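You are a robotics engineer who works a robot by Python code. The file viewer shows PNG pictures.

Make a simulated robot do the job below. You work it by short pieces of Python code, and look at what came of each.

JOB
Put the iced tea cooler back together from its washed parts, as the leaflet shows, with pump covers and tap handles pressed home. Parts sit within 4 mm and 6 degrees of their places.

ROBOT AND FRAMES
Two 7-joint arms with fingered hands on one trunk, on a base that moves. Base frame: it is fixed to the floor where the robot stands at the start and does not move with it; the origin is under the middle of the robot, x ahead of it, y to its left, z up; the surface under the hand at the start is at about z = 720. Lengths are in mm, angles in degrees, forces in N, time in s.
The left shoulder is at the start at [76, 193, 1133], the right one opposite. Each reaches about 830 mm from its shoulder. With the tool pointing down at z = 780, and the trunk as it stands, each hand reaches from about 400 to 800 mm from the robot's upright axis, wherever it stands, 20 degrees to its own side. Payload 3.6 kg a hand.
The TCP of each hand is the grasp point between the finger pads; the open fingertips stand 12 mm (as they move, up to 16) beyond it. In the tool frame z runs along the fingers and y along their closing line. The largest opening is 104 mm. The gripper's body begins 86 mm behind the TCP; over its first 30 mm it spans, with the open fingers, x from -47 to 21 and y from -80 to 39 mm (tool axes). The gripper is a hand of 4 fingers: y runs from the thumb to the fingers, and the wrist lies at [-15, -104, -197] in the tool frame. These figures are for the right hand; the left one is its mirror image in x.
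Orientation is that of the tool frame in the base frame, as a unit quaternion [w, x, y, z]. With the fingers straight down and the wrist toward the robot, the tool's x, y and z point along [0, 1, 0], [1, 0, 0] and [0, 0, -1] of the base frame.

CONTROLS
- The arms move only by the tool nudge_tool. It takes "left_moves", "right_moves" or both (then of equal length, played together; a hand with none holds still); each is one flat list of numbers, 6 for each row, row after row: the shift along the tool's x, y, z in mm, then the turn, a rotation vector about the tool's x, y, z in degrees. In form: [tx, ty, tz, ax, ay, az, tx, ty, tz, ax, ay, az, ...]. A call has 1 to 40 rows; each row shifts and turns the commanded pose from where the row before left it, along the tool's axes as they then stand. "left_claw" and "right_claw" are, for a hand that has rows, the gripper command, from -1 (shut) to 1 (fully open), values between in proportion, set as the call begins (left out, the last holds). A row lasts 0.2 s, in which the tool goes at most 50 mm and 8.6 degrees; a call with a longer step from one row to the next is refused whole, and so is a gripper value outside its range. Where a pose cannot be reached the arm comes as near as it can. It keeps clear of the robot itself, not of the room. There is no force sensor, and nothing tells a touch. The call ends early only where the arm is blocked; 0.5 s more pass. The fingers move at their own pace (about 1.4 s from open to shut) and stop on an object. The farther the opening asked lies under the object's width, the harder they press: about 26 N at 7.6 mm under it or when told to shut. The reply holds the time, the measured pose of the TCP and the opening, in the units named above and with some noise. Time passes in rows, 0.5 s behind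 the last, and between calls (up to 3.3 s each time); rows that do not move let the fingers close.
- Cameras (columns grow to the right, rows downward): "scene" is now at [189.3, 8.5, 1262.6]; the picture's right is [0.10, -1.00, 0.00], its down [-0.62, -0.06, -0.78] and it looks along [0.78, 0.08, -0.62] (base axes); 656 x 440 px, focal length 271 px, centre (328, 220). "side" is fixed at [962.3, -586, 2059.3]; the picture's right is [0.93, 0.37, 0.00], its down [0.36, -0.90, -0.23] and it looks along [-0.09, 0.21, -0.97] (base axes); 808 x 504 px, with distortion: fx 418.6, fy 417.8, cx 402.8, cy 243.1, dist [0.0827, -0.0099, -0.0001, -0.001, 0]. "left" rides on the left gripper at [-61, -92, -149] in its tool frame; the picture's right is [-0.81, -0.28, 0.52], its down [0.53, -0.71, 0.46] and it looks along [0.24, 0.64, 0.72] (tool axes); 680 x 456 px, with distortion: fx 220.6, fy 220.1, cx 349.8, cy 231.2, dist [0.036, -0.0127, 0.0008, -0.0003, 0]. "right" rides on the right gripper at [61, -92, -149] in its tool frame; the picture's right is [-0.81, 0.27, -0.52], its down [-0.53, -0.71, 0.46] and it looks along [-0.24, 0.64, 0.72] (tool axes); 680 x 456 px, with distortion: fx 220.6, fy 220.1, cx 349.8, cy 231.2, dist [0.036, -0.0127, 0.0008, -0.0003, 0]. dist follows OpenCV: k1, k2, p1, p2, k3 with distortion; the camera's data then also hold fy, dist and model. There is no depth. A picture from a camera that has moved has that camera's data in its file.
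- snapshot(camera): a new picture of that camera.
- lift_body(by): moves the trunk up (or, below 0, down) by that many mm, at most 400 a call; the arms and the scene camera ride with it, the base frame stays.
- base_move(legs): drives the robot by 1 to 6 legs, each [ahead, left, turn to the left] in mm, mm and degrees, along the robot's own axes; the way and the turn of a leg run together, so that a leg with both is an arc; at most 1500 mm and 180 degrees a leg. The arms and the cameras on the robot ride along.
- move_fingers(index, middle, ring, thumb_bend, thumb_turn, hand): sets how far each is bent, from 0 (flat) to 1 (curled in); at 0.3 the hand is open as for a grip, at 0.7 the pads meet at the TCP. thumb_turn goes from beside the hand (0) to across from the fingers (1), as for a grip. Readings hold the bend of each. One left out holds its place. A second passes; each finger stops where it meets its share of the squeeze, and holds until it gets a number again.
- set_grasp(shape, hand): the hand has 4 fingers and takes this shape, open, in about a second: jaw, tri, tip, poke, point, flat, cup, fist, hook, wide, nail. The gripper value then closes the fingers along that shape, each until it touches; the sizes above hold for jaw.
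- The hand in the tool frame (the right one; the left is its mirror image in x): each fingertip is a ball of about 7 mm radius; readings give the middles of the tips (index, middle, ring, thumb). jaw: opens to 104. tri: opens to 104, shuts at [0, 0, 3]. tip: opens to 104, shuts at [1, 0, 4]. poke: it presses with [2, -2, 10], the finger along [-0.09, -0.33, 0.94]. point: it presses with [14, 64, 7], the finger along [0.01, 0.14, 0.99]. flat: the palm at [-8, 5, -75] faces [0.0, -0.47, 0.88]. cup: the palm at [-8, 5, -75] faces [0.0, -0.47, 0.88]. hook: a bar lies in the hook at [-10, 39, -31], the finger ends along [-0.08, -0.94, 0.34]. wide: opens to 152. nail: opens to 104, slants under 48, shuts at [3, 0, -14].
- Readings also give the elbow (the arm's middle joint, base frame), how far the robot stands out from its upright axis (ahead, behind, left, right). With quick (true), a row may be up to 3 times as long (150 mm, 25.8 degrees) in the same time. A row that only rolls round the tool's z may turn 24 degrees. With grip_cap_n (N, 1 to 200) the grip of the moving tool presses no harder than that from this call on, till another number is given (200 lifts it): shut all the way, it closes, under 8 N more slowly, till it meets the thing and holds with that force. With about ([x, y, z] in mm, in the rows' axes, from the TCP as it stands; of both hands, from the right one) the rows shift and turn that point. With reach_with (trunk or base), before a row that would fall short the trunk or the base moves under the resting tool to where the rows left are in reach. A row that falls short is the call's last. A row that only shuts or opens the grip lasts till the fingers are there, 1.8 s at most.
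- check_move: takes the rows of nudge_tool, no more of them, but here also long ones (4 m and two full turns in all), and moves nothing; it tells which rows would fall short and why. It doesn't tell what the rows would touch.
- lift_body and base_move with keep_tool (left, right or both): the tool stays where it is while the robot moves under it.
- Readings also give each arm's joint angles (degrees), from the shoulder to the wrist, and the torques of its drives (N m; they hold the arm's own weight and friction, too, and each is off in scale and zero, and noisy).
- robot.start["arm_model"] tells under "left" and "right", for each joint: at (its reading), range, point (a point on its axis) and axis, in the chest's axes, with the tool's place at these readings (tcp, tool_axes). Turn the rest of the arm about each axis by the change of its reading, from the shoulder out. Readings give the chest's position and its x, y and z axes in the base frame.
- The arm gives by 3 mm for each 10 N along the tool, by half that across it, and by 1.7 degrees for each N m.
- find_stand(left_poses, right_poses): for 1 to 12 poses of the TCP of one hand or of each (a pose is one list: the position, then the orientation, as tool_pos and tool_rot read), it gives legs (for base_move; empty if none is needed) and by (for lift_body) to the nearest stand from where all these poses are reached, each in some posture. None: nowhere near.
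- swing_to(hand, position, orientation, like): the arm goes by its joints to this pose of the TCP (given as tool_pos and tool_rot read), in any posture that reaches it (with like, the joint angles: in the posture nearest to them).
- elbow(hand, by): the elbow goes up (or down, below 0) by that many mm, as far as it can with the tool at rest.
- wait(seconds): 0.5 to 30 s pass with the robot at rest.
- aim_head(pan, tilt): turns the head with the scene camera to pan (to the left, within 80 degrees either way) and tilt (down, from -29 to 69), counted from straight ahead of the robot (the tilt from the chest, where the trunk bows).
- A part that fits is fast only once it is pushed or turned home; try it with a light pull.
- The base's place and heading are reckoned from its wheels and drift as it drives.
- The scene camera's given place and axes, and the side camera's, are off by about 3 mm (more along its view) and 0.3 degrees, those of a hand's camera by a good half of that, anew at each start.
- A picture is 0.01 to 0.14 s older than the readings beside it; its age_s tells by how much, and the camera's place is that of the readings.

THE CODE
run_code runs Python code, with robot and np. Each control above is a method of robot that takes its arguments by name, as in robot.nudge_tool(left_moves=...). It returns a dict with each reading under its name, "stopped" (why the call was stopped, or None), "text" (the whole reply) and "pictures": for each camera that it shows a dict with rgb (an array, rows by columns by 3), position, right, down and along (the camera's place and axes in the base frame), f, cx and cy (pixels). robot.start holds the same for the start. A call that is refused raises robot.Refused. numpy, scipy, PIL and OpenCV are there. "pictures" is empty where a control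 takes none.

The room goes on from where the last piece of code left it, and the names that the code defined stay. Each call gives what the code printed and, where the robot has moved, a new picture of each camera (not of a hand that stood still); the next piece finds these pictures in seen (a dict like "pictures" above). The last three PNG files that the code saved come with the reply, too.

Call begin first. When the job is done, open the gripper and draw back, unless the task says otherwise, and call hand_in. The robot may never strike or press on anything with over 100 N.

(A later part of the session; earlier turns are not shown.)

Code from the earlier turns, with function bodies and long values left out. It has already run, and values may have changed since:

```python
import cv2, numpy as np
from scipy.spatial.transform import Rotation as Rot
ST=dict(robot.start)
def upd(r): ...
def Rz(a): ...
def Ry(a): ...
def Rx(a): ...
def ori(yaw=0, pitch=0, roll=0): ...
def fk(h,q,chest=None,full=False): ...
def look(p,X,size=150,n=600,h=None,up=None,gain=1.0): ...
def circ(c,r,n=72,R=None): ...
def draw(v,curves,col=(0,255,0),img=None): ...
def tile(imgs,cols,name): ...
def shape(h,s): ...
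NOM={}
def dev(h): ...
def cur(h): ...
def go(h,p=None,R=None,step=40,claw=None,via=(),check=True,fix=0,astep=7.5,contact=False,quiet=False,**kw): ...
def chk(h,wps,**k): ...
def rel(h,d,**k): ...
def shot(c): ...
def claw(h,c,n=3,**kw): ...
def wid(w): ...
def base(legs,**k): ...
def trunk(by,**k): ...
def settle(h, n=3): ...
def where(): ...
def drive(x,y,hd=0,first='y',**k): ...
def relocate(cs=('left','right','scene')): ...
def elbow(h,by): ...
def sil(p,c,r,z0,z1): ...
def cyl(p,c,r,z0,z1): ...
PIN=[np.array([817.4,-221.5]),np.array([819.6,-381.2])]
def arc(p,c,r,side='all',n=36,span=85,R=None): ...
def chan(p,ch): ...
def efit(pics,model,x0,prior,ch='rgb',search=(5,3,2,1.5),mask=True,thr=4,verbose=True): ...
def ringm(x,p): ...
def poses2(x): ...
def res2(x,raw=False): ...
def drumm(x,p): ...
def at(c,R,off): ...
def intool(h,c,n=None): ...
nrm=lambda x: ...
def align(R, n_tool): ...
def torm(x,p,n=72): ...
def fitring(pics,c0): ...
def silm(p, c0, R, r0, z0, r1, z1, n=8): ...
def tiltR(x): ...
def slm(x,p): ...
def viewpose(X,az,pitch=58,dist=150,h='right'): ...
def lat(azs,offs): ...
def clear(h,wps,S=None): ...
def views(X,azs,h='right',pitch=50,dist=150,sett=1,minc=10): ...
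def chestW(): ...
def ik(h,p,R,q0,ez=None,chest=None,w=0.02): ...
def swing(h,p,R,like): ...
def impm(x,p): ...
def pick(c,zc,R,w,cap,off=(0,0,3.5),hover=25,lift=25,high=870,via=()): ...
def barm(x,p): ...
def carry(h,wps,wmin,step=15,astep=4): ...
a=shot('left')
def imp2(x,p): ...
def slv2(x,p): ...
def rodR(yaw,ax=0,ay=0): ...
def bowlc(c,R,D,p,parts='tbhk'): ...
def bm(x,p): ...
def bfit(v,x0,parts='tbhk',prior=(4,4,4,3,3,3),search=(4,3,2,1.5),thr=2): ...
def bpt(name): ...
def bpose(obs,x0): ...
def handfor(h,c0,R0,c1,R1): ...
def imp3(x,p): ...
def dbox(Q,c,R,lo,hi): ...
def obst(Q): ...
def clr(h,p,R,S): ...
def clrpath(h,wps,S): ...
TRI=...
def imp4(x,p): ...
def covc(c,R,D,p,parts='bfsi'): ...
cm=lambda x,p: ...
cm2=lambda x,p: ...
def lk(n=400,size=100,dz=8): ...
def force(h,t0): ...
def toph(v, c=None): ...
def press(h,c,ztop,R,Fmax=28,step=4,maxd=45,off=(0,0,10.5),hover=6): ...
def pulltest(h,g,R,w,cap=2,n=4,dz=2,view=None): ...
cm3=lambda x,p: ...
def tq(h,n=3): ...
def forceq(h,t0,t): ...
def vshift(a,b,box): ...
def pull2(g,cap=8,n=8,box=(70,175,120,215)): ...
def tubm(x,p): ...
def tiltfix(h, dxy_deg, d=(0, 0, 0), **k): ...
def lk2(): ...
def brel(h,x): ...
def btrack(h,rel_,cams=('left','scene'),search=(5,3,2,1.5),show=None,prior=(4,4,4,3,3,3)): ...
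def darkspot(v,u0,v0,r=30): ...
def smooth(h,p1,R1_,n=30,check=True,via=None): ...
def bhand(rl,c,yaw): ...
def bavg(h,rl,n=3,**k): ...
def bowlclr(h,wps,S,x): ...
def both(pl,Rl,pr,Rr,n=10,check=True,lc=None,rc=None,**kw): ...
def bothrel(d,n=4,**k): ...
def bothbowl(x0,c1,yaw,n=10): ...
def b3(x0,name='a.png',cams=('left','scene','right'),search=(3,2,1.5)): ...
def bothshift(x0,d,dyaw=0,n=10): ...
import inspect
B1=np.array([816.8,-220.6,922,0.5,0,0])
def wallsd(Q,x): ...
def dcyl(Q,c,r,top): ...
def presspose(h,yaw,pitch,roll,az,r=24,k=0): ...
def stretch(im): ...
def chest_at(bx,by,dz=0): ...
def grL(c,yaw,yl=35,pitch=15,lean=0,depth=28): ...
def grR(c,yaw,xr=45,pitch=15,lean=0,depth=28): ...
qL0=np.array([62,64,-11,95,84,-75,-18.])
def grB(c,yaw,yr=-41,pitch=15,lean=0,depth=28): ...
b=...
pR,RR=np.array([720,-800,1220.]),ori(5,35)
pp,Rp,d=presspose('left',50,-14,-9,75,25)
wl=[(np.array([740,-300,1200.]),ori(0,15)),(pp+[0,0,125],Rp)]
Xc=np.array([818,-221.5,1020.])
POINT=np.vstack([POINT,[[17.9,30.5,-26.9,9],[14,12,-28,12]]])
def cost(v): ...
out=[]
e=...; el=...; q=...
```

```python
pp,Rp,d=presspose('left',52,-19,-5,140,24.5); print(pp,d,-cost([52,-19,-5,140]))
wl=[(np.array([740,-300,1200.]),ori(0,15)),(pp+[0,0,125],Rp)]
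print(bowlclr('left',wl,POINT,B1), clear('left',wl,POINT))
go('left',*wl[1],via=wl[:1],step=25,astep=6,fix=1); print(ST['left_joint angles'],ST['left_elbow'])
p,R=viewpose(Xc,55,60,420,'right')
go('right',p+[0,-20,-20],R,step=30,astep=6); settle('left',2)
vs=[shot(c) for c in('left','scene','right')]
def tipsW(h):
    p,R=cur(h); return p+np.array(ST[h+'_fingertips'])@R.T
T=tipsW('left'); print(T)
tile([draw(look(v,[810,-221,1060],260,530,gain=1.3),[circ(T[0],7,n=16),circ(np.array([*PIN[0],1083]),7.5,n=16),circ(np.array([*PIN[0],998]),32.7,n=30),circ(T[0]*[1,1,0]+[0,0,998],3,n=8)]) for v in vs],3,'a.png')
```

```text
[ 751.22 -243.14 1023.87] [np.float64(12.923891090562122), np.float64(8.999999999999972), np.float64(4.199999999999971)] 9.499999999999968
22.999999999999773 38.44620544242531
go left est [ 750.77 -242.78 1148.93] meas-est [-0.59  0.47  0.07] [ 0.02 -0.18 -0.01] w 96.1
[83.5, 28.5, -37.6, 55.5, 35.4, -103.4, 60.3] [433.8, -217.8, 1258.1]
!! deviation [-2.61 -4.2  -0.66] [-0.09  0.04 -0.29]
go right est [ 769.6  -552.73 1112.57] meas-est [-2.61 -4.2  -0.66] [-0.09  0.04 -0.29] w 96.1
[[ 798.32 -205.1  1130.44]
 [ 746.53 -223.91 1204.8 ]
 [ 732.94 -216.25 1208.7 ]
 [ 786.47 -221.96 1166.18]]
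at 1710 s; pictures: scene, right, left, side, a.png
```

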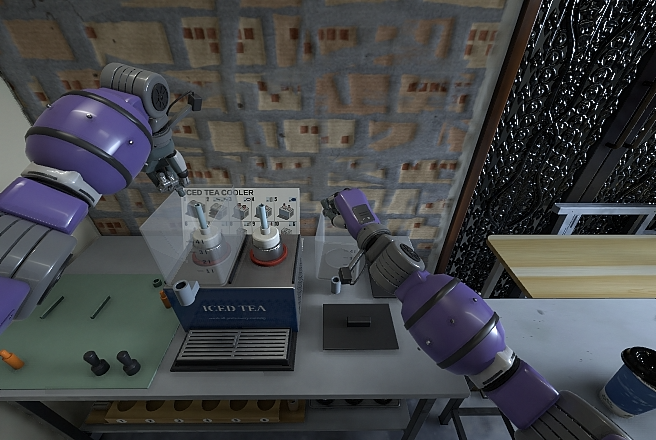

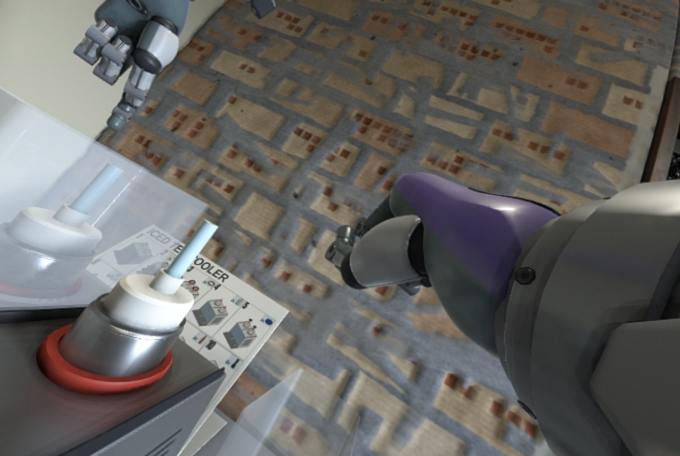

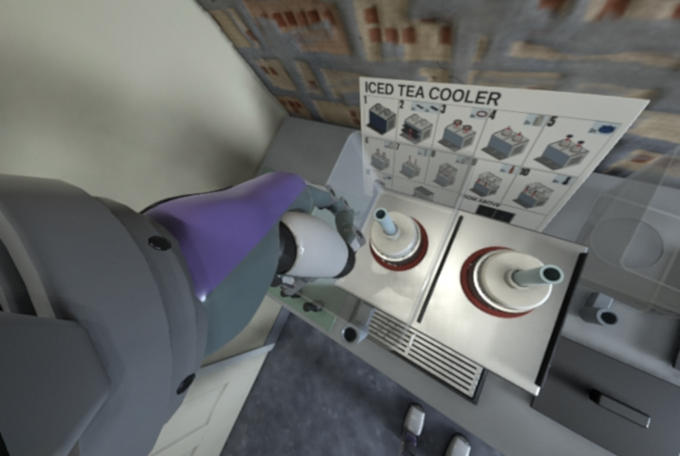

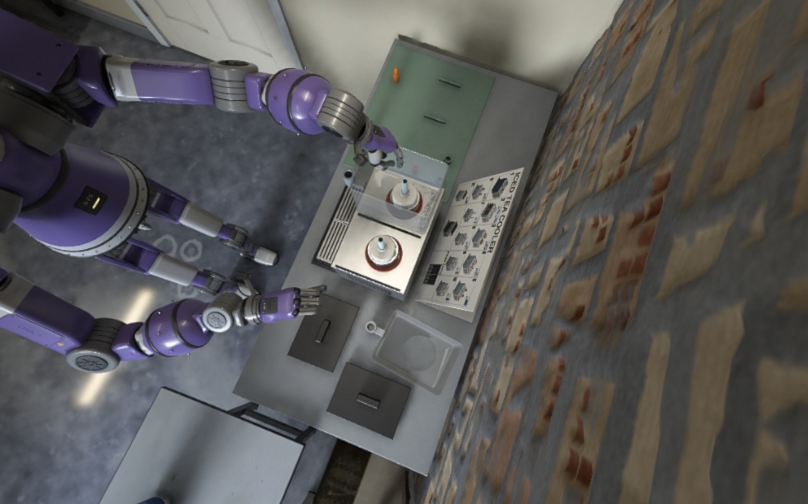

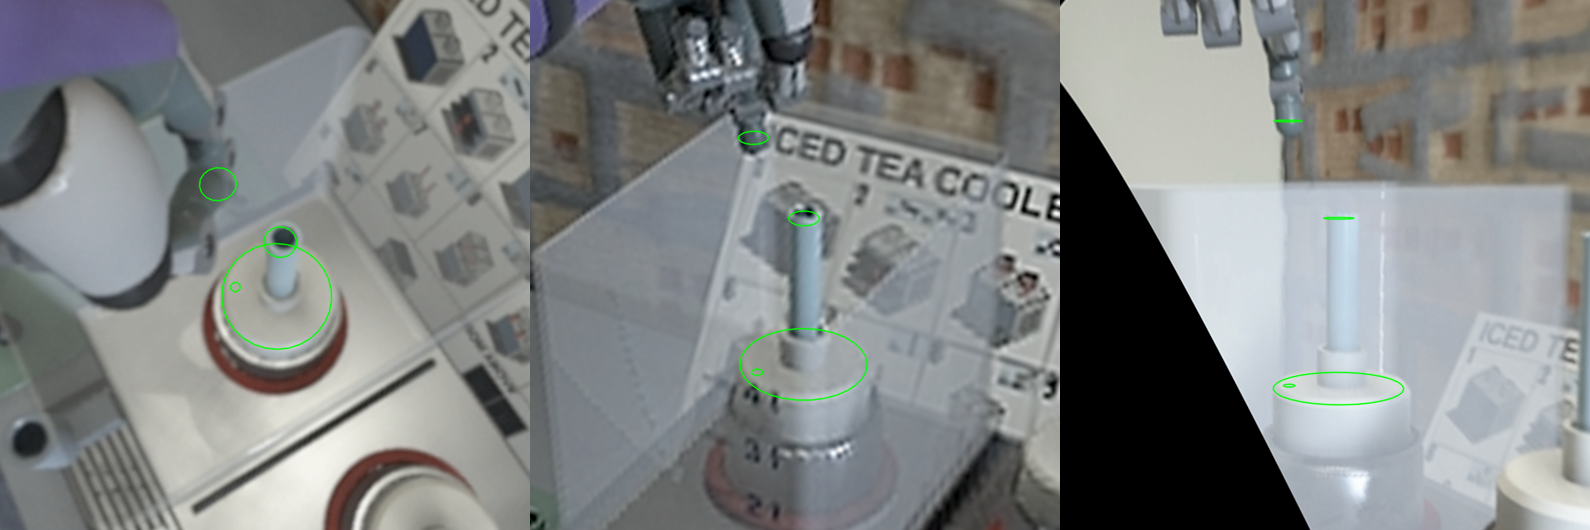

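```python
settle('right',2)
def pv(name='a.png'):
    vs=[shot(c) for c in('left','scene','right')]; T=tipsW('left')
    return [draw(look(v,[800,-221,1050],230,500,gain=1.3),[circ(np.array([*PIN[0],1083]),7.5,n=16),circ(T[0]*[1,1,0]+[0,0,998],3,n=8)]) for v in vs]
go('left',pp+[0,0,55],Rp,step=12,quiet=True); settle('left',1); i1=pv()
print(dev('left'))
tile(i1,3,'a.png')
```

```text
(array([-0.1 , -0.26,  0.06]), array([-0.11,  0.02,  0.05]))
at 1715 s; pictures: scene, left, side, a.png
```

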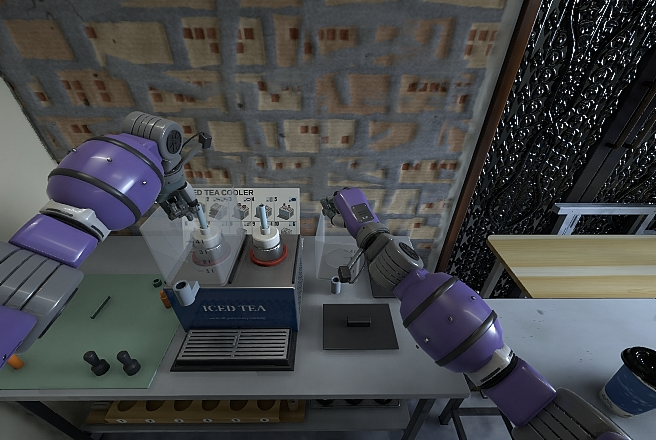

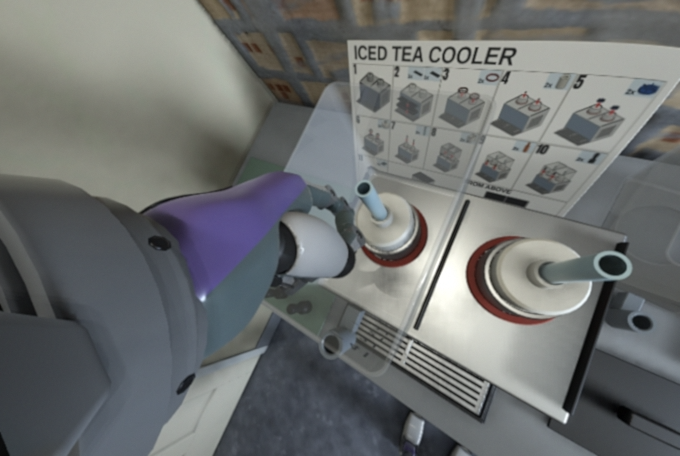

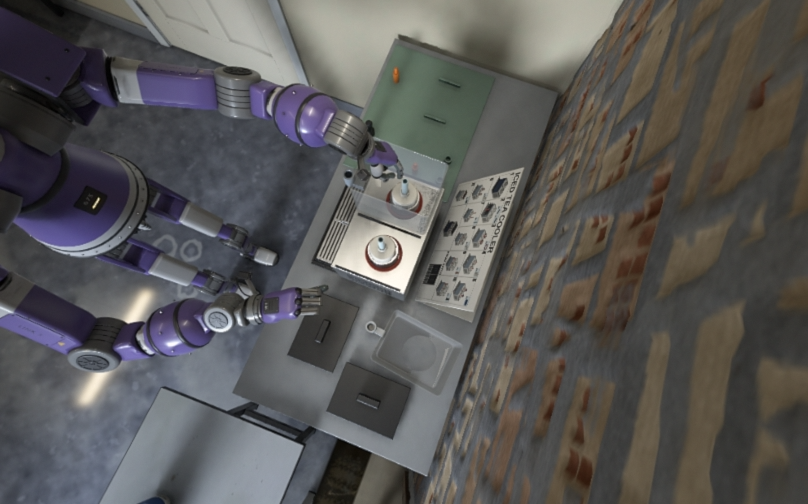

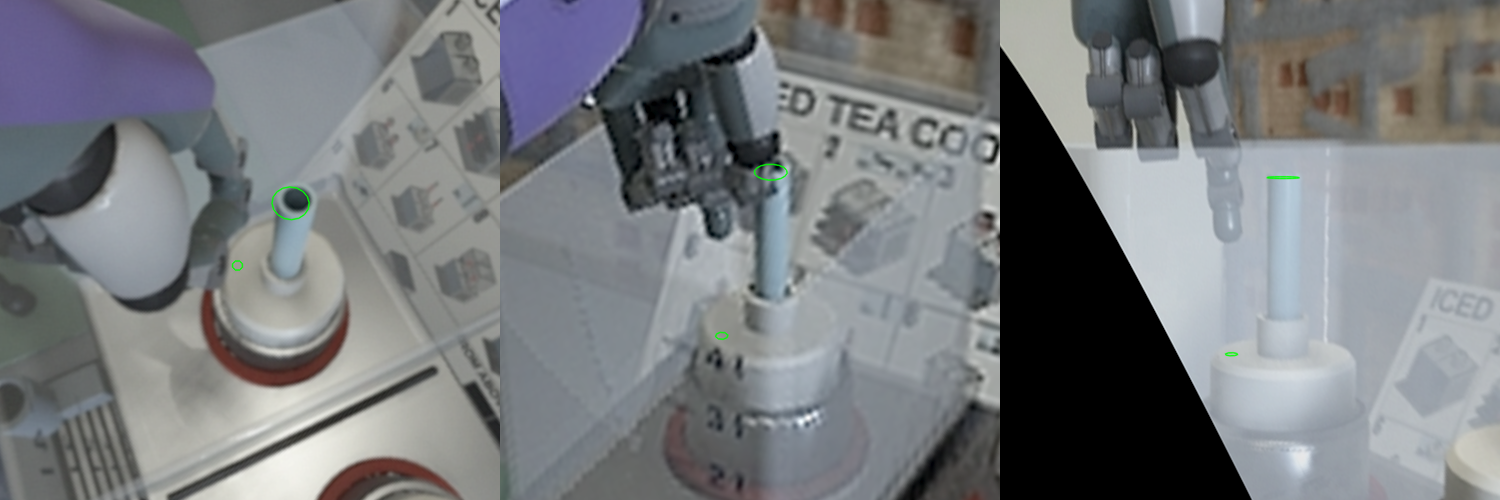

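```python
S=POINT.copy(); S[:,0]*=-1; Q=pp-[0,0,5]+S[:,:3]@Rp.T; print('right tube',(dcyl(Q,PIN[1],7.5,1083)-S[:,3]).min(), Q[15])
go('left',pp+[0,0,8],Rp,step=8,quiet=True); t0=tq('left',2); i1=pv(); print(dev('left')[0])
d=0; im=None
while d<36:
    rel('left',[0,0,-3],step=1.5,contact=True,check=False,quiet=True); d+=3; F=force('left',t0)
    print(d,dev('left')[0],F,ST['left_fingertips'][0])
    if F[2]>12 or np.linalg.norm(F)>17: break
i2=pv()
rel('left',[0,0,d],step=4,contact=True,check=False,quiet=True); settle('left',1); i3=pv()
tile(i1+i2+i3,3,'a.png')
```

```text
right tube 118.0148798836133 [ 766.13 -301.66 1194.19]
[-0.01 -0.01 -0.23]
3 [ 0.22  1.99 -1.33] [-0.48  0.52  0.53] [-14.4, 61.6, 0.0]
6 [0.5  0.89 0.47] [0.43 0.57 1.78] [-14.4, 61.6, 0.0]
9 [ 1.78 -0.83  2.77] [0.58 0.25 4.88] [-13.5, 62.3, 0.2]
12 [ 2.19 -0.73  5.27] [0.55 1.08 7.78] [-13.5, 62.3, 0.2]
15 [ 1.49 -0.63  7.97] [-0.83  1.79 10.76] [-13.3, 60.6, 1.3]
18 [1.6  0.67 9.57] [-1.7   2.19 14.1 ] [-13.6, 61.1, -0.1]
at 1725 s; pictures: scene, left, side, a.png
```

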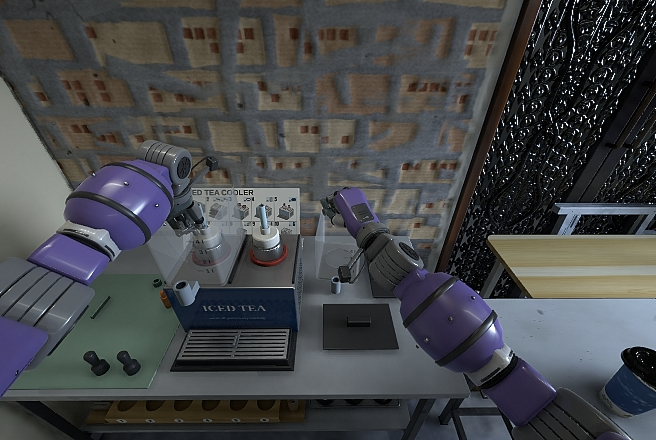

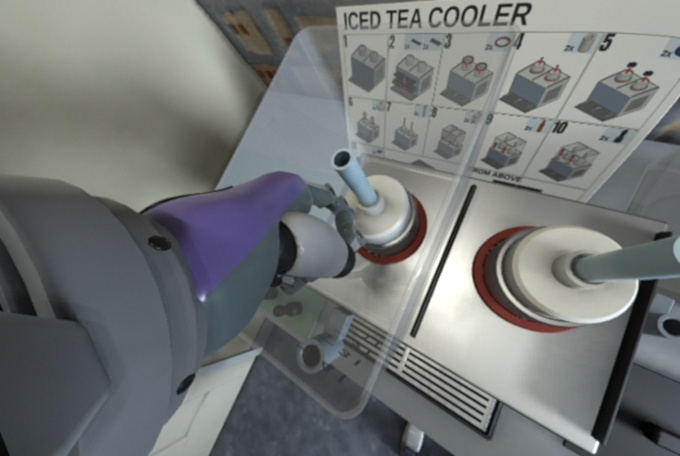

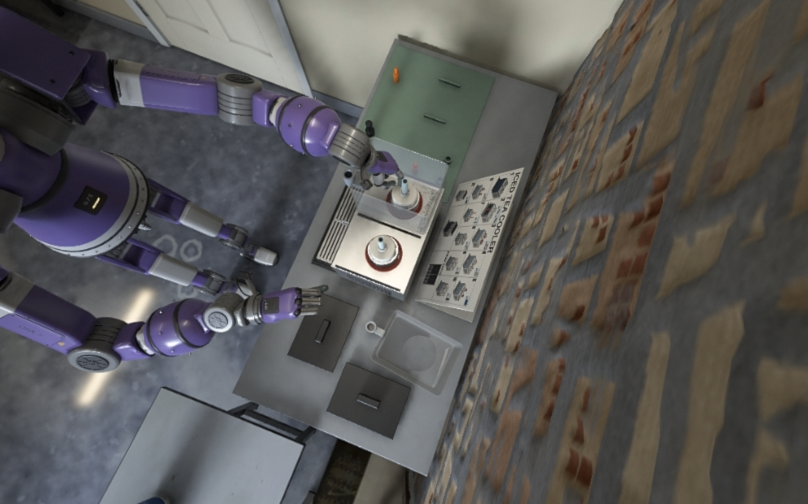

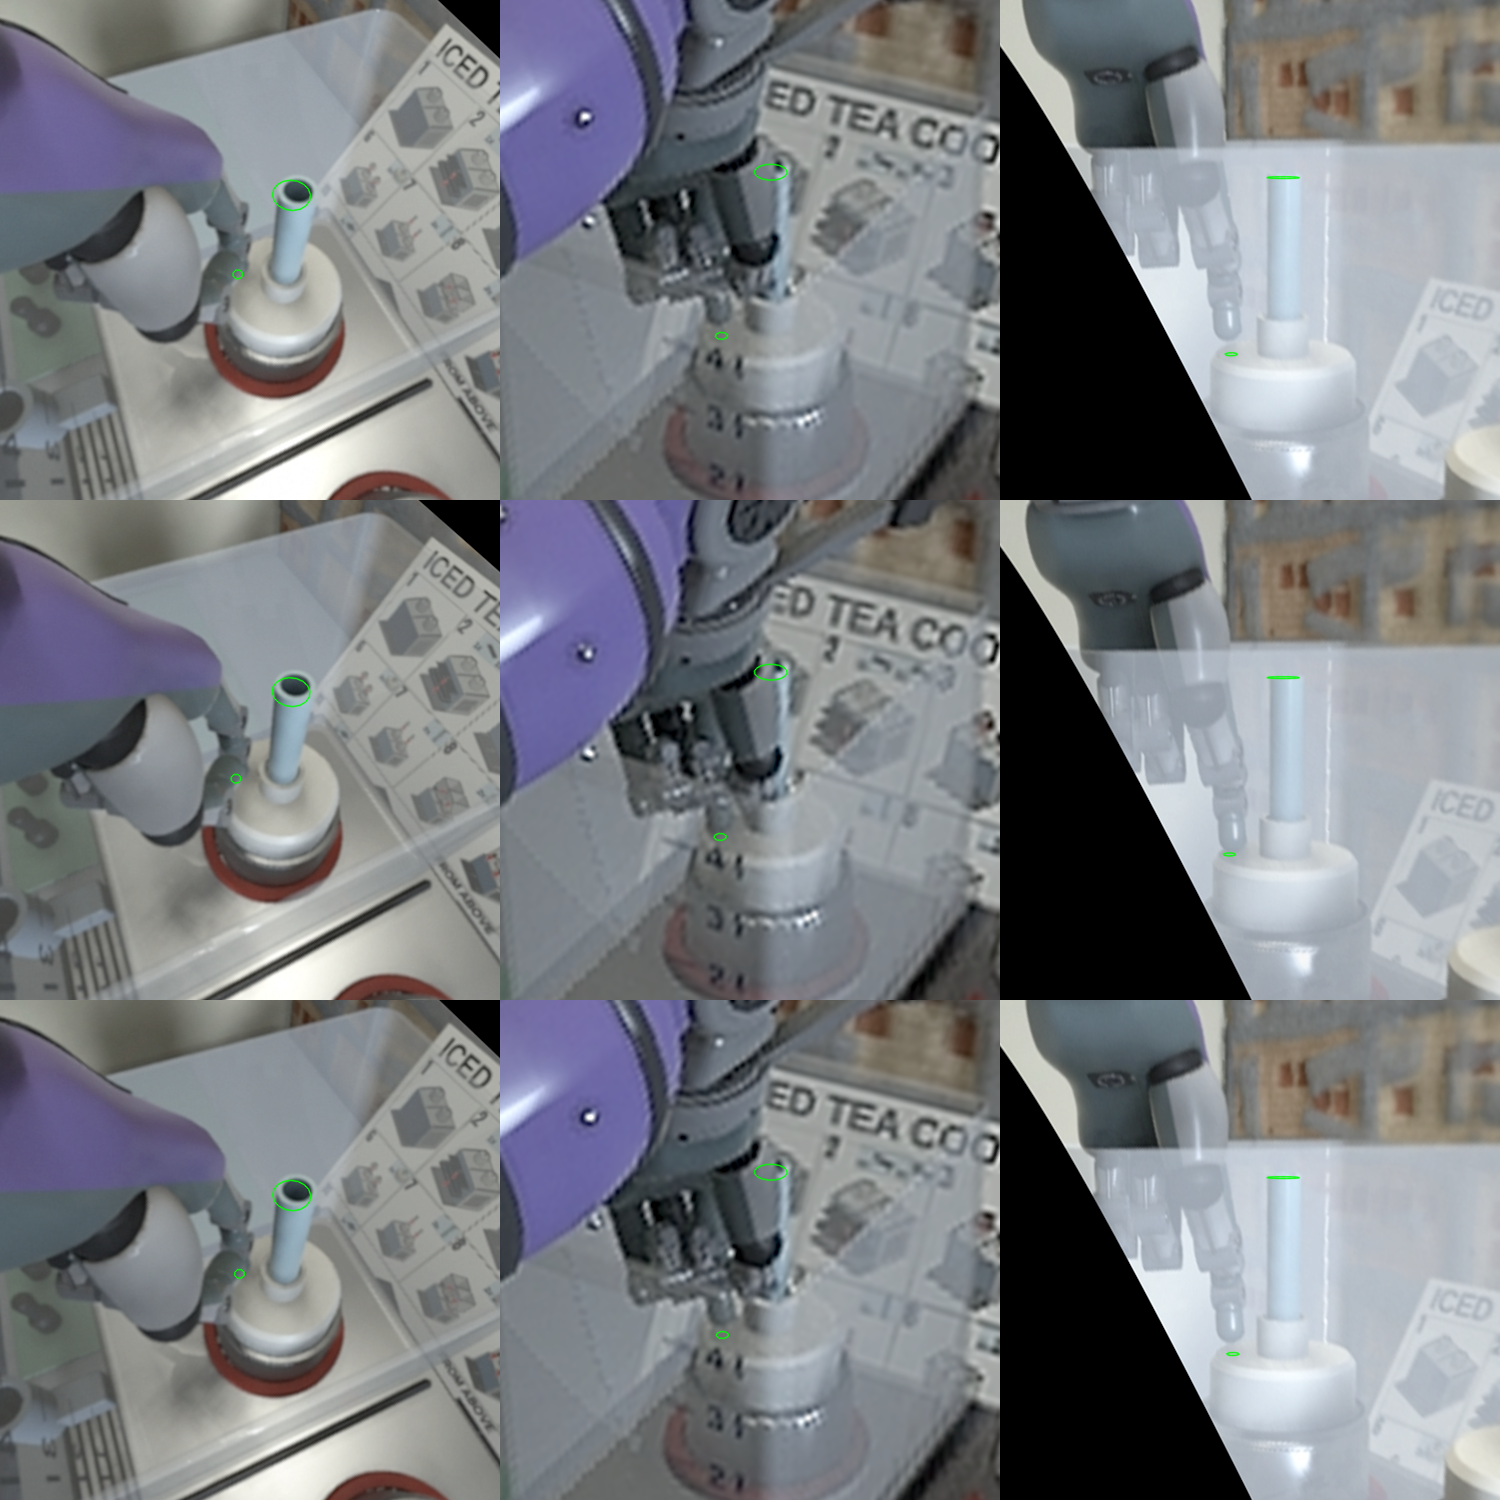

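```python
go('left',pp+[0,0,125],Rp,step=12,quiet=True)
go('right',[800,-720,1130],ori(0,35),step=30,astep=6,quiet=True)
go('left',[740,-400,1180],ori(-5,25),via=[(np.array([740,-300,1200.]),ori(10,10))],step=30,astep=6)
shape('left','tri'); shape('right','tri')
print(ST['left_joint angles'],ST['right_joint angles'])
a=i1[2]['rgb'].astype(np.float32).mean(2); b=i3[2]['rgb'].astype(np.float32).mean(2)
for nm,sl in(('cover',np.s_[300:440,245:375]),('tube',np.s_[160:300,255:320]),('drum',np.s_[430:500,270:400])):
    w=np.eye(2,3,dtype=np.float32); cc,w=cv2.findTransformECC(a[sl],b[sl],w,cv2.MOTION_TRANSLATION); print(nm,w[:,2]*0.46,cc)
```

```text
!! deviation [-2.21 -3.68 -0.7 ] [ 0.2  -0.09  0.06]
go left est [ 740. -400. 1180.] meas-est [-2.21 -3.68 -0.7 ] [ 0.2  -0.09  0.06] w 96.1
[66.3, 37.7, -44.5, 107.3, 26.1, -73.9, 43.6] [58.3, 34.2, -43.7, 94.7, 7.8, -54.9, 48.7]
Traceback (most recent call last):
  File "code219", line 6, in <module>
    a=i1[2]['rgb'].astype(np.float32).mean(2); b=i3[2]['rgb'].astype(np.float32).mean(2)
      ~~~~~^^^^^^^
IndexError: only integers, slices (`:`), ellipsis (`...`), numpy.newaxis (`None`) and integer or boolean arrays are valid indices
at 1735 s; pictures: scene, right, left, side
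```

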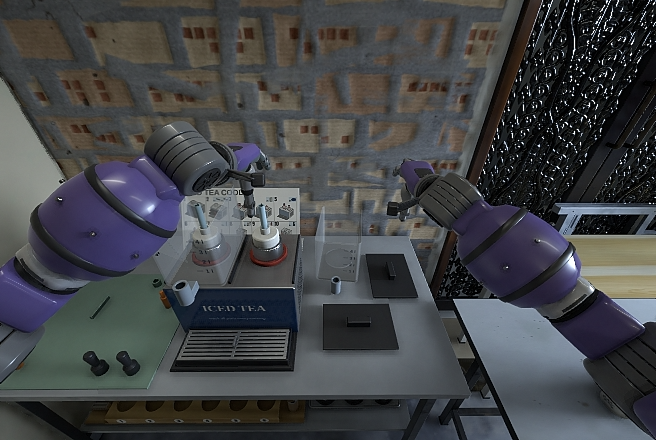

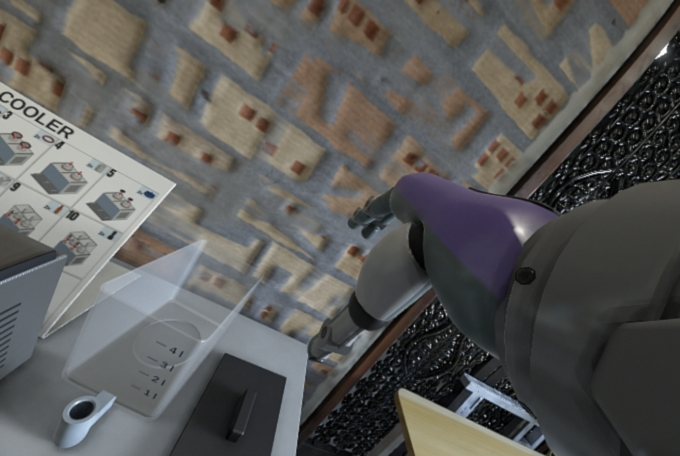

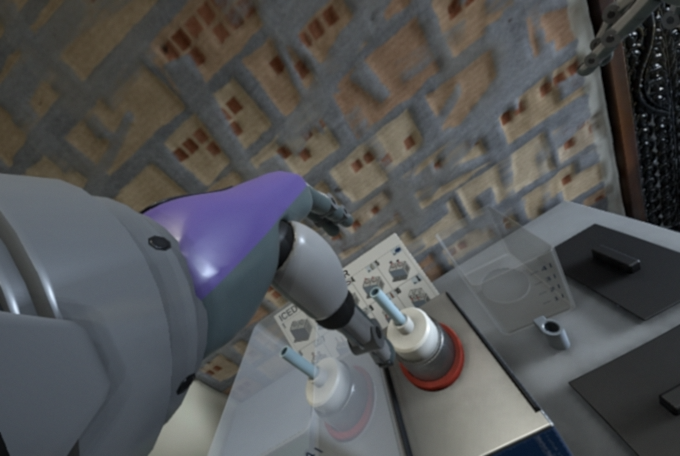

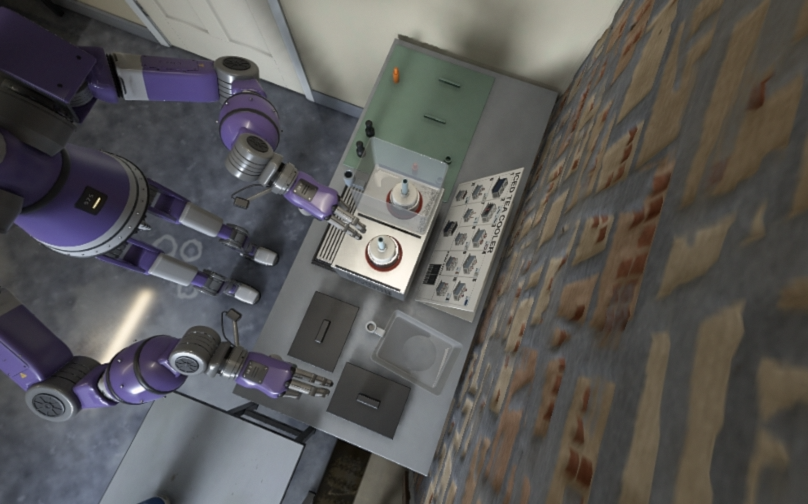

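```python
def armS(h,q,ch=None):
    P_,T_,pts,_=fk(h,np.array(q),ch or chestW(),True); e,w1,w2=pts[3],pts[5],pts[6]
    o=[[*(pts[2]+(e-pts[2])*s),52] for s in(0.3,0.6)]+[[*e,55]]+[[*(e+(w1-e)*s),r] for s,r in((0.25,48),(0.45,62),(0.6,66),(0.75,58),(1,50))]+[[*w2,45]]
    S=TRI.copy()
    if h=='left': S[:,0]*=-1
    return np.vstack([o,np.c_[P_+S[:,:3]@T_.T,S[:,3]]])
B2=None
def scen(A):
    Q=A[:,:3]; d={}
    d['cool']=dbox(Q,np.zeros(3),np.eye(3),np.array([694,-463,0]),np.array([912,-141,930]))
    for n,b in(('b1',B1),('b2',B2)):
        if b is None: continue
        d[n]=dbox(Q,b[:3],rodR(*b[3:]),np.array([-121,-74,0]),np.array([91,74,177]))
        d['tap'+n[1]]=dbox(Q,b[:3],rodR(*b[3:]),np.array([-183,-17,0]),np.array([-121,17,56]))
    if B2 is None: d['tube2']=np.minimum(dcyl(Q,PIN[1],8,1083),dcyl(Q,PIN[1],42,1000))
    d['leaf']=obst(Q)['leaf']; d['wall']=np.minimum(1217-Q[:,0],470-Q[:,1])
    return {k:(round((v-A[:,3]).min()),int((v-A[:,3]).argmin())) for k,v in d.items()}
def armarm(A,B): 
    D=np.linalg.norm(A[:,None,:3]-B[None,:,:3],axis=2)-A[:,None,3]-B[None,:,3]; return round(D.min()),tuple(int(i) for i in np.unravel_index(D.argmin(),D.shape))
def chest2(bx,by,hd,low):
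    c0=np.array([41.7,2.6,1217.7]) if low else np.array([-11.8,1.8,1310.9])
    C=Ry(24.4) if low else Rz(-where()[2])@chestW()[1]
    return np.array([bx,by,0])+Rz(hd)@c0,Rz(hd)@C
print(chestW(),where())
c2=[1020.4,-596.7,720.5]; yw=-5.4
for b in[(355,-620,0),(355,-660,10),(355,-700,12)]:
  ch=chest2(*b,True)
  for yl,yr,ll,lr in[(35,-38,0,15),(15,-16,0,25)]:
    qr,er,elr=ik('right',*grB(c2,yw,yr=yr,lean=lr,pitch=18),np.array([70,20,-50,70,15,-45,55.]),chest=ch)
    for ez in(940,1020):
        ql,e,el=ik('left',*grL(c2,yw,yl=yl,lean=ll,pitch=18),np.array([44,11,-37,108,-9,-70,35.]),ez=ez,chest=ch)
        A=armS('left',ql,ch); s=scen(A)
        print(b,yl,ez,e,np.round(ql),np.round(el),{k:s[k] for k in('cool','b1','tap1','tube2')},armarm(A,armS('right',qr,ch)))
    print('    R',er,np.round(qr),np.round(elr))
```

```text
(array([ 140.25, -548.07, 1308.7 ]), array([[ 0.99, -0.  ,  0.15],
       [ 0.  ,  1.  ,  0.  ],
       [-0.15, -0.  ,  0.99]])) (np.float64(149.30058829222594), np.float64(-552.4860615338636), np.float64(-0.1727495497494408))
(355, -620, 0) 35 940 0.0 [ 46.  21. -39. 110.  -4. -69.  41.] [ 545. -332.  940.] {'cool': (1, 5), 'b1': (73, 4), 'tap1': (73, 2), 'tube2': (54, 6)} (41, (14, 25))
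(355, -620, 0) 35 1020 0.0 [ 68.  35. -68. 110.   3. -69.  68.] [ 608. -267. 1020.] {'cool': (27, 5), 'b1': (16, 3), 'tap1': (1, 2), 'tube2': (28, 5)} (41, (14, 25))
    R 0.0 [ 80.   4. -50.  46.   7. -40.  60.] [ 683. -811. 1047.]
(355, -620, 0) 15 940 0.0 [ 47.  19. -41. 109.  -6. -70.  43.] [ 552. -342.  940.] {'cool': (0, 5), 'b1': (86, 4), 'tap1': (77, 2), 'tube2': (64, 5)} (38, (14, 25))
(355, -620, 0) 15 1020 0.0 [ 69.  32. -71. 109.   2. -71.  70.] [ 618. -280. 1020.] {'cool': (27, 5), 'b1': (20, 3), 'tap1': (6, 2), 'tube2': (32, 5)} (38, (14, 25))
    R 0.0 [ 78.   3. -47.  44.  10. -33.  63.] [ 680. -805. 1042.]
(355, -660, 10) 35 940 0.0 [ 49.  15. -40. 104.   1. -64.  31.] [ 514. -371.  940.] {'cool': (7, 5), 'b1': (100, 4), 'tap1': (123, 2), 'tube2': (59, 23)} (41, (14, 25))
(355, -660, 10) 35 1020 0.0 [ 71.  29. -70. 104.   7. -62.  61.] [ 568. -293. 1020.] {'cool': (29, 5), 'b1': (49, 4), 'tap1': (40, 2), 'tube2': (46, 6)} (41, (14, 25))
    R 0.0 [ 75.  14. -47.  58.   3. -47.  67.] [ 703. -847. 1029.]
(355, -660, 10) 15 940 0.0 [ 50.  13. -42. 104.  -1. -65.  34.] [ 520. -380.  940.] {'cool': (8, 5), 'b1': (112, 4), 'tap1': (126, 2), 'tube2': (77, 6)} (38, (14, 25))
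(355, -660, 10) 15 1020 0.0 [ 72.  27. -72. 104.   6. -64.  63.] [ 577. -305. 1020.] {'cool': (28, 5), 'b1': (55, 3), 'tap1': (41, 2), 'tube2': (50, 5)} (38, (14, 25))
    R 0.0 [ 73.  12. -43.  57.   4. -40.  70.] [ 697. -840. 1020.]
(355, -700, 12) 35 940 0.0 [ 48.  16. -36. 103.   6. -61.  25.] [ 499. -398.  940.] {'cool': (11, 5), 'b1': (117, 5), 'tap1': (153, 4), 'tube2': (59, 23)} (41, (14, 25))
(355, -700, 12) 35 1020 0.0 [ 69.  32. -67. 103.  10. -58.  56.] [ 544. -315. 1020.] {'cool': (31, 5), 'b1': (65, 4), 'tap1': (70, 2), 'tube2': (54, 6)} (41, (14, 25))
    R 0.0 [ 76.  11. -48.  55.   0. -49.  70.] [ 711. -858. 1032.]
(355, -700, 12) 15 940 0.0 [ 49.  15. -39. 103.   4. -63.  28.] [ 504. -405.  940.] {'cool': (13, 5), 'b1': (128, 4), 'tap1': (156, 2), 'tube2': (79, 23)} (38, (14, 25))
(355, -700, 12) 15 1020 0.0 [ 70.  30. -69. 103.   8. -60.  59.] [ 553. -324. 1020.] {'cool': (30, 5), 'b1': (76, 4), 'tap1': (69, 2), 'tube2': (62, 5)} (38, (14, 25))
    R 0.0 [ 74.   9. -43.  54.  -0. -41.  74.] [ 705. -852. 1024.]
at 1735 s; pictures: none, as the robot has not moved
```

```python
def chk2(c,yw,b,low,pl,pr,ez,yl=30,yr=-32,lr=10):
    ch=chest2(*b,low)
    qr,er,elr=ik('right',*grB(c,yw,yr=yr,lean=lr,pitch=pr,depth=26),np.array([70,20,-50,70,15,-45,55.]),chest=ch)
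    ql,e,el=ik('left',*grL(c,yw,yl=yl,lean=0,pitch=pl,depth=26),np.array([44,11,-37,108,-9,-70,35.]),ez=ez,chest=ch)
    A=armS('left',ql,ch); s=scen(A); Bq=armS('right',qr,ch); sr=scen(Bq)
    print(c,b,'L',e,np.round(ql),np.round(el),{k:s[k] for k in('cool','b1','tap1','tube2')},armarm(A,Bq)); print('     R',er,np.round(qr),np.round(elr),{k:sr[k] for k in('b1','leaf','wall')})
for ez in(960,1020): chk2(c2,-5.4,(345,-690,10),True,5,16,ez)
chk2([1020.4,-596.7,900],-5.4,(345,-690,10),True,12,16,None)
chk2([1020.4,-596.7,1010],-5.4,(345,-690,10),True,18,16,None)
chk2([1020.4,-596.7,1105],-5.4,(345,-690,10),False,18,16,None)
chk2([1000,-596.7,1105],0,(345,-690,10),False,18,16,None)
for b in[(170,-475,10),(170,-400,0)]:
  chk2([820,-382,1105],0.6,b,False,18,16,None)
  chk2([820,-382,922],0.6,b,False,18,16,None)
```

```text
[1020.4, -596.7, 720.5] (345, -690, 10) L 0.0 [ 56.  12. -35.  96.  13. -76.  22.] [ 542. -408.  960.] {'cool': (24, 4), 'b1': (111, 4), 'tap1': (137, 2), 'tube2': (56, 6)} (34, (14, 25))
     R 0.0 [ 82.   5. -51.  44.   4. -47.  65.] [ 709. -825. 1060.] {'b1': (276, 25), 'leaf': (146, 25), 'wall': (58, 12)}
[1020.4, -596.7, 720.5] (345, -690, 10) L 0.0 [ 71.  25. -59.  96.  24. -69.  43.] [ 571. -339. 1020.] {'cool': (47, 21), 'b1': (68, 3), 'tap1': (70, 2), 'tube2': (41, 5)} (34, (14, 25))
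     R 0.0 [ 82.   5. -51.  44.   4. -47.  65.] [ 709. -825. 1060.] {'b1': (276, 25), 'leaf': (146, 25), 'wall': (58, 12)}
[1020.4, -596.7, 900] (345, -690, 10) L 0.0 [ 70.   8. -28. 109.  17. -97.  21.] [ 601. -415. 1011.] {'cool': (68, 2), 'b1': (97, 2), 'tap1': (126, 2), 'tube2': (93, 5)} (36, (14, 25))
     R 0.0 [ 95.  10. -47.  60.  15. -70.  56.] [ 738. -845. 1123.] {'b1': (286, 25), 'leaf': (182, 11), 'wall': (58, 12)}
[1020.4, -596.7, 1010] (345, -690, 10) L 0.0 [  83.    5.  -24.  110.   19. -105.   21.] [ 642. -421. 1068.] {'cool': (92, 2), 'b1': (82, 2), 'tap1': (148, 2), 'tube2': (101, 2)} (39, (14, 25))
     R 0.0 [107.   7. -45.  55.  21. -77.  50.] [ 748. -832. 1190.] {'b1': (331, 25), 'leaf': (235, 11), 'wall': (58, 12)}
[1020.4, -596.7, 1105] (345, -690, 10) L 0.0 [ 71.   6. -26.  97.  21. -95.  19.] [ 597. -424. 1185.] {'cool': (218, 2), 'b1': (129, 2), 'tap1': (225, 2), 'tube2': (186, 2)} (35, (14, 25))
     R 4.3 [105.  -6. -44.  11.  23. -54.  40.] [ 676. -768. 1360.] {'b1': (386, 18), 'leaf': (305, 11), 'wall': (61, 12)}
[1000, -596.7, 1105] (345, -690, 10) L 0.0 [  69.    4.  -27.  103.   14. -102.   25.] [ 596. -438. 1176.] {'cool': (210, 2), 'b1': (136, 2), 'tap1': (228, 2), 'tube2': (186, 2)} (39, (14, 25))
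     R 0.0 [ 98.   1. -45.  31.  26. -62.  40.] [ 691. -803. 1326.] {'b1': (379, 18), 'leaf': (305, 11), 'wall': (75, 13)}
[820, -382, 1105] (170, -475, 10) L 0.0 [  69.    4.  -27.  104.   13. -103.   25.] [ 421. -225. 1174.] {'cool': (304, 11), 'b1': (148, 11), 'tap1': (235, 2), 'tube2': (189, 9)} (39, (14, 25))
     R 0.0 [ 97.   2. -46.  35.  27. -64.  40.] [ 518. -596. 1319.] {'b1': (176, 11), 'leaf': (302, 10), 'wall': (254, 13)}
[820, -382, 922] (170, -475, 10) L 0.0 [ 45.  11. -35. 106.   5. -80.  30.] [ 336. -204. 1074.] {'cool': (123, 11), 'b1': (22, 16), 'tap1': (131, 11), 'tube2': (65, 9)} (39, (14, 25))
     R 0.0 [ 79.   4. -51.  39.  19. -49.  50.] [ 508. -608. 1220.] {'b1': (105, 25), 'leaf': (161, 10), 'wall': (254, 13)}
[820, -382, 1105] (170, -400, 0) L 0.0 [  68.    2.  -28.  108.    4. -110.   29.] [ 458. -206. 1168.] {'cool': (281, 2), 'b1': (148, 11), 'tap1': (204, 2), 'tube2': (189, 9)} (9, (25, 4))
     R 0.1 [101.  -6. -42.  22.  32. -56.  27.] [ 486. -539. 1341.] {'b1': (176, 11), 'leaf': (302, 10), 'wall': (254, 13)}
[820, -382, 922] (170, -400, 0) L 0.0 [ 43.   9. -34. 109.  -5. -87.  36.] [ 371. -173. 1064.] {'cool': (123, 11), 'b1': (22, 16), 'tap1': (131, 11), 'tube2': (65, 9)} (25, (25, 4))
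     R 0.0 [ 82.  -3. -49.  28.  27. -41.  36.] [ 482. -553. 1237.] {'b1': (105, 25), 'leaf': (161, 10), 'wall': (254, 13)}
at 1735 s; pictures: none, as the robot has not moved
```

```python
go('left',[740,-440,1180],ori(-10,20),quiet=True); go('right',[780,-740,1130],ori(-10,30),quiet=True)
trunk(-90,keep_tool='both')
print(cur('left')[0],cur('right')[0])
base([[0,-138,0],[0,0,10]])
print(where(),cur('left')[0],cur('right')[0],ST['left_elbow'],ST['right_elbow'])
x0_,y0_,h0_=where(); d=Rz(-h0_)@np.array([352-x0_,-690-y0_,0]); print(d)
base([[float(d[0]),float(d[1]),0]])
upd(robot.aim_head(pan=-5,tilt=35))
relocate()
print(cur('left')[0],cur('right')[0],ST['left_elbow'],ST['right_elbow'])
```

```text
trunk None [194.2, -545.2, 1219.5] [-439.0, 97.0]
[ 738.23 -442.69 1178.8 ] [ 780.43 -741.   1130.1 ]
base None [152.3, -678.0, 10.5]
(np.float64(149.50343943348457), np.float64(-679.9972330091424), np.float64(9.82725045025056)) [ 714.1  -479.41 1178.4 ] [ 803.93 -767.18 1129.6 ] [415.6, -289.2, 1136.6] [506.6, -980.1, 1077.9]
[197.82 -44.42   0.  ]
base None [354.7, -690.0, 10.2]
left 3115; right 869; scene 2227; reloc [ 0.72 -3.15 -0.    0.    0.    0.19] med px 0.21 0.13
where [ 354.6  -699.      9.72]
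[ 915.85 -495.83 1178.08] [1004.58 -782.53 1130.41] [615.2, -296.4, 1137.0] [701.8, -988.6, 1076.6]
at 1754 s; pictures: scene, right, left, side
```

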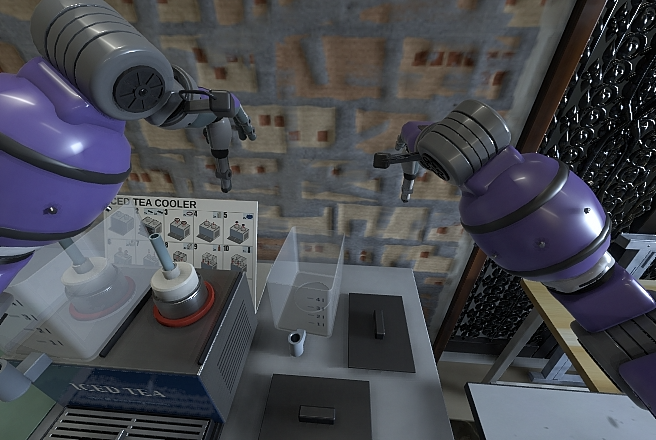

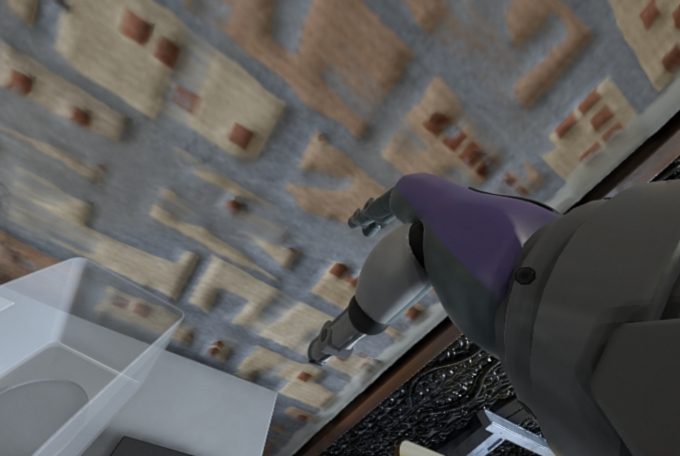

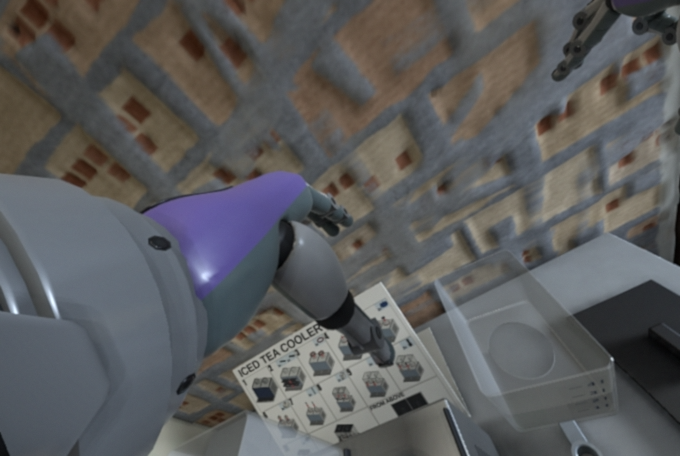

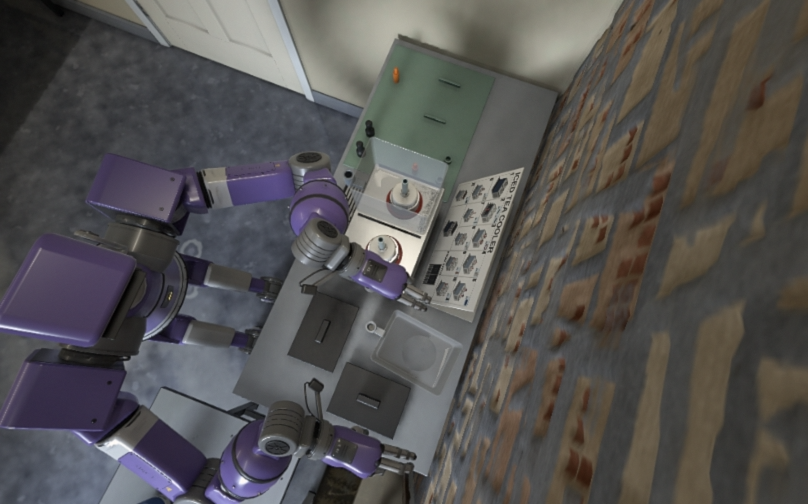

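```python
def sc(h): return scen(armS(h,ST[h+'_joint angles']))
def gsteps(h,p,R,ds=30,minc=18,keys=('cool','b1','tap1','tube2','leaf','wall','b2','tap2'),nlink=9):
    p0,R0=cur(h); p=np.array(p,float); rv=Rot.from_matrix(R0.T@R).as_rotvec()
    n=int(max(np.ceil(np.linalg.norm(p-p0)/ds),np.ceil(np.degrees(np.linalg.norm(rv))/7),1))
    for i in range(1,n+1):
        go(h,p0+(p-p0)*i/n,R0@Rot.from_rotvec(rv*i/n).as_matrix(),step=20,astep=5,quiet=True)
        s=scen(armS(h,ST[h+'_joint angles'])[:nlink]); m=min((s[k][0],k,s[k][1]) for k in keys if k in s)
        print(i,'/',n,m,np.round(ST[h+'_elbow']),end=' | ')
        if m[0]<minc: raise RuntimeError('arm close')
    print(ST[h+'_joint angles'])
print(sc('left'))
w=wid(44); claw('left',w,6); claw('right',w,6)
pL,RL=grL(c2,-5.4,yl=30,pitch=5,depth=26); print(pL)
gsteps('left',pL+[0,0,260],RL)
print(sc('left'))
```

```text
{'cool': (164, 2), 'b1': (33, 2), 'tap1': (118, 2), 'tube2': (131, 4), 'leaf': (238, 10), 'wall': (250, 13)}
[ 904.75 -555.63  871.5 ]
1 / 3 (28, 'b1', 2) [ 622. -309. 1138.] | 2 / 3 (26, 'b1', 2) [ 633. -322. 1134.] | 3 / 3 (29, 'b1', 2) [ 643. -339. 1136.] | [95.5, 22.1, -43.9, 102.4, 44.7, -100.2, 38.4]
{'cool': (156, 2), 'b1': (29, 2), 'tap1': (139, 2), 'tube2': (114, 4), 'leaf': (219, 10), 'wall': (251, 13)}
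at 1763 s; pictures: scene, right, left, side
```

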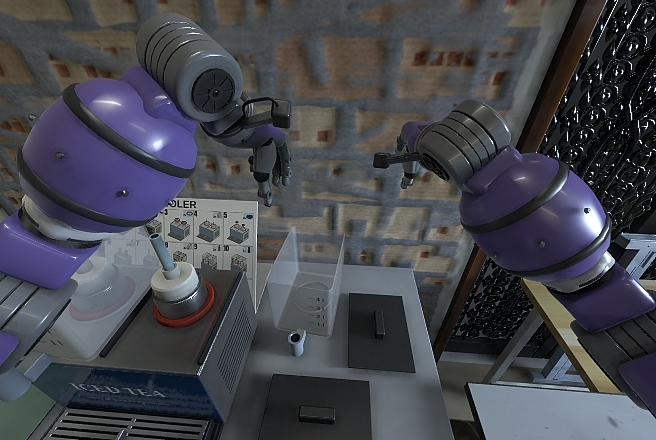

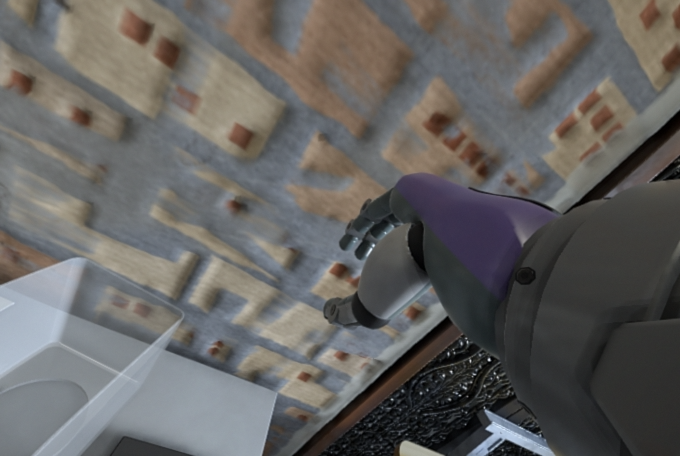

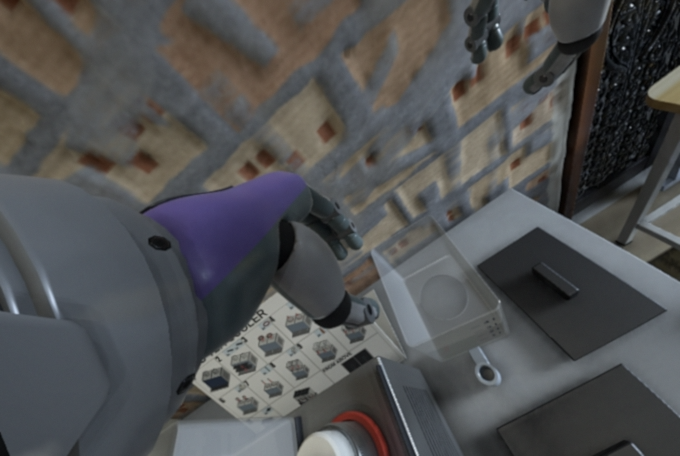

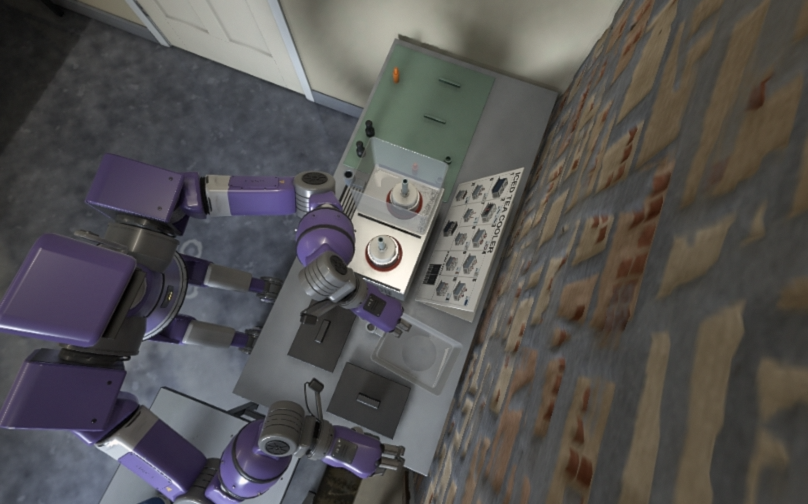

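```python
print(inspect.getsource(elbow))
elbow('left',-35); print(sc('left'),ST['left_elbow'])
gsteps('left',pL+[0,0,75],RL)
pR,RR=grB(c2,-5.4,yr=-32,lean=10,pitch=16,depth=26); print(pR)
print(chk('right',[(pR+[0,-40,170],RR),(pR+[0,0,75],RR),(pR,RR)]))
```

```text
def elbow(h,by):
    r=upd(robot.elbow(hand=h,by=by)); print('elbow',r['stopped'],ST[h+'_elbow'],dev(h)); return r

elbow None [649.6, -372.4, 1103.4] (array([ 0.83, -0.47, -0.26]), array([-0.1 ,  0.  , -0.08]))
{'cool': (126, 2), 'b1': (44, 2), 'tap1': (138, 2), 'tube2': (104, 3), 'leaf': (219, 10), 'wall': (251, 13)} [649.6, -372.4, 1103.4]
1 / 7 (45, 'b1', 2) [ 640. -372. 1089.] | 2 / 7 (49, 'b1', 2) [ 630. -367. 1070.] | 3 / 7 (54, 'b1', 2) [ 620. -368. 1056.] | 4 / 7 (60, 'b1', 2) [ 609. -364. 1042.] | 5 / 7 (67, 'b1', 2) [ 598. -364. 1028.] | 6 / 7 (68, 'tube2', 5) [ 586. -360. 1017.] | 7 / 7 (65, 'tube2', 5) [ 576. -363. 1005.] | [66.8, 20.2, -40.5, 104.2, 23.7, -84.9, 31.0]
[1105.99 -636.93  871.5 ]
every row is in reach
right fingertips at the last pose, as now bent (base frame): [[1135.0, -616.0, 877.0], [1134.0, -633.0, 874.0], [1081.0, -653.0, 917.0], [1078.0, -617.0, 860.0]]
at 1770 s; pictures: scene, left, side
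```

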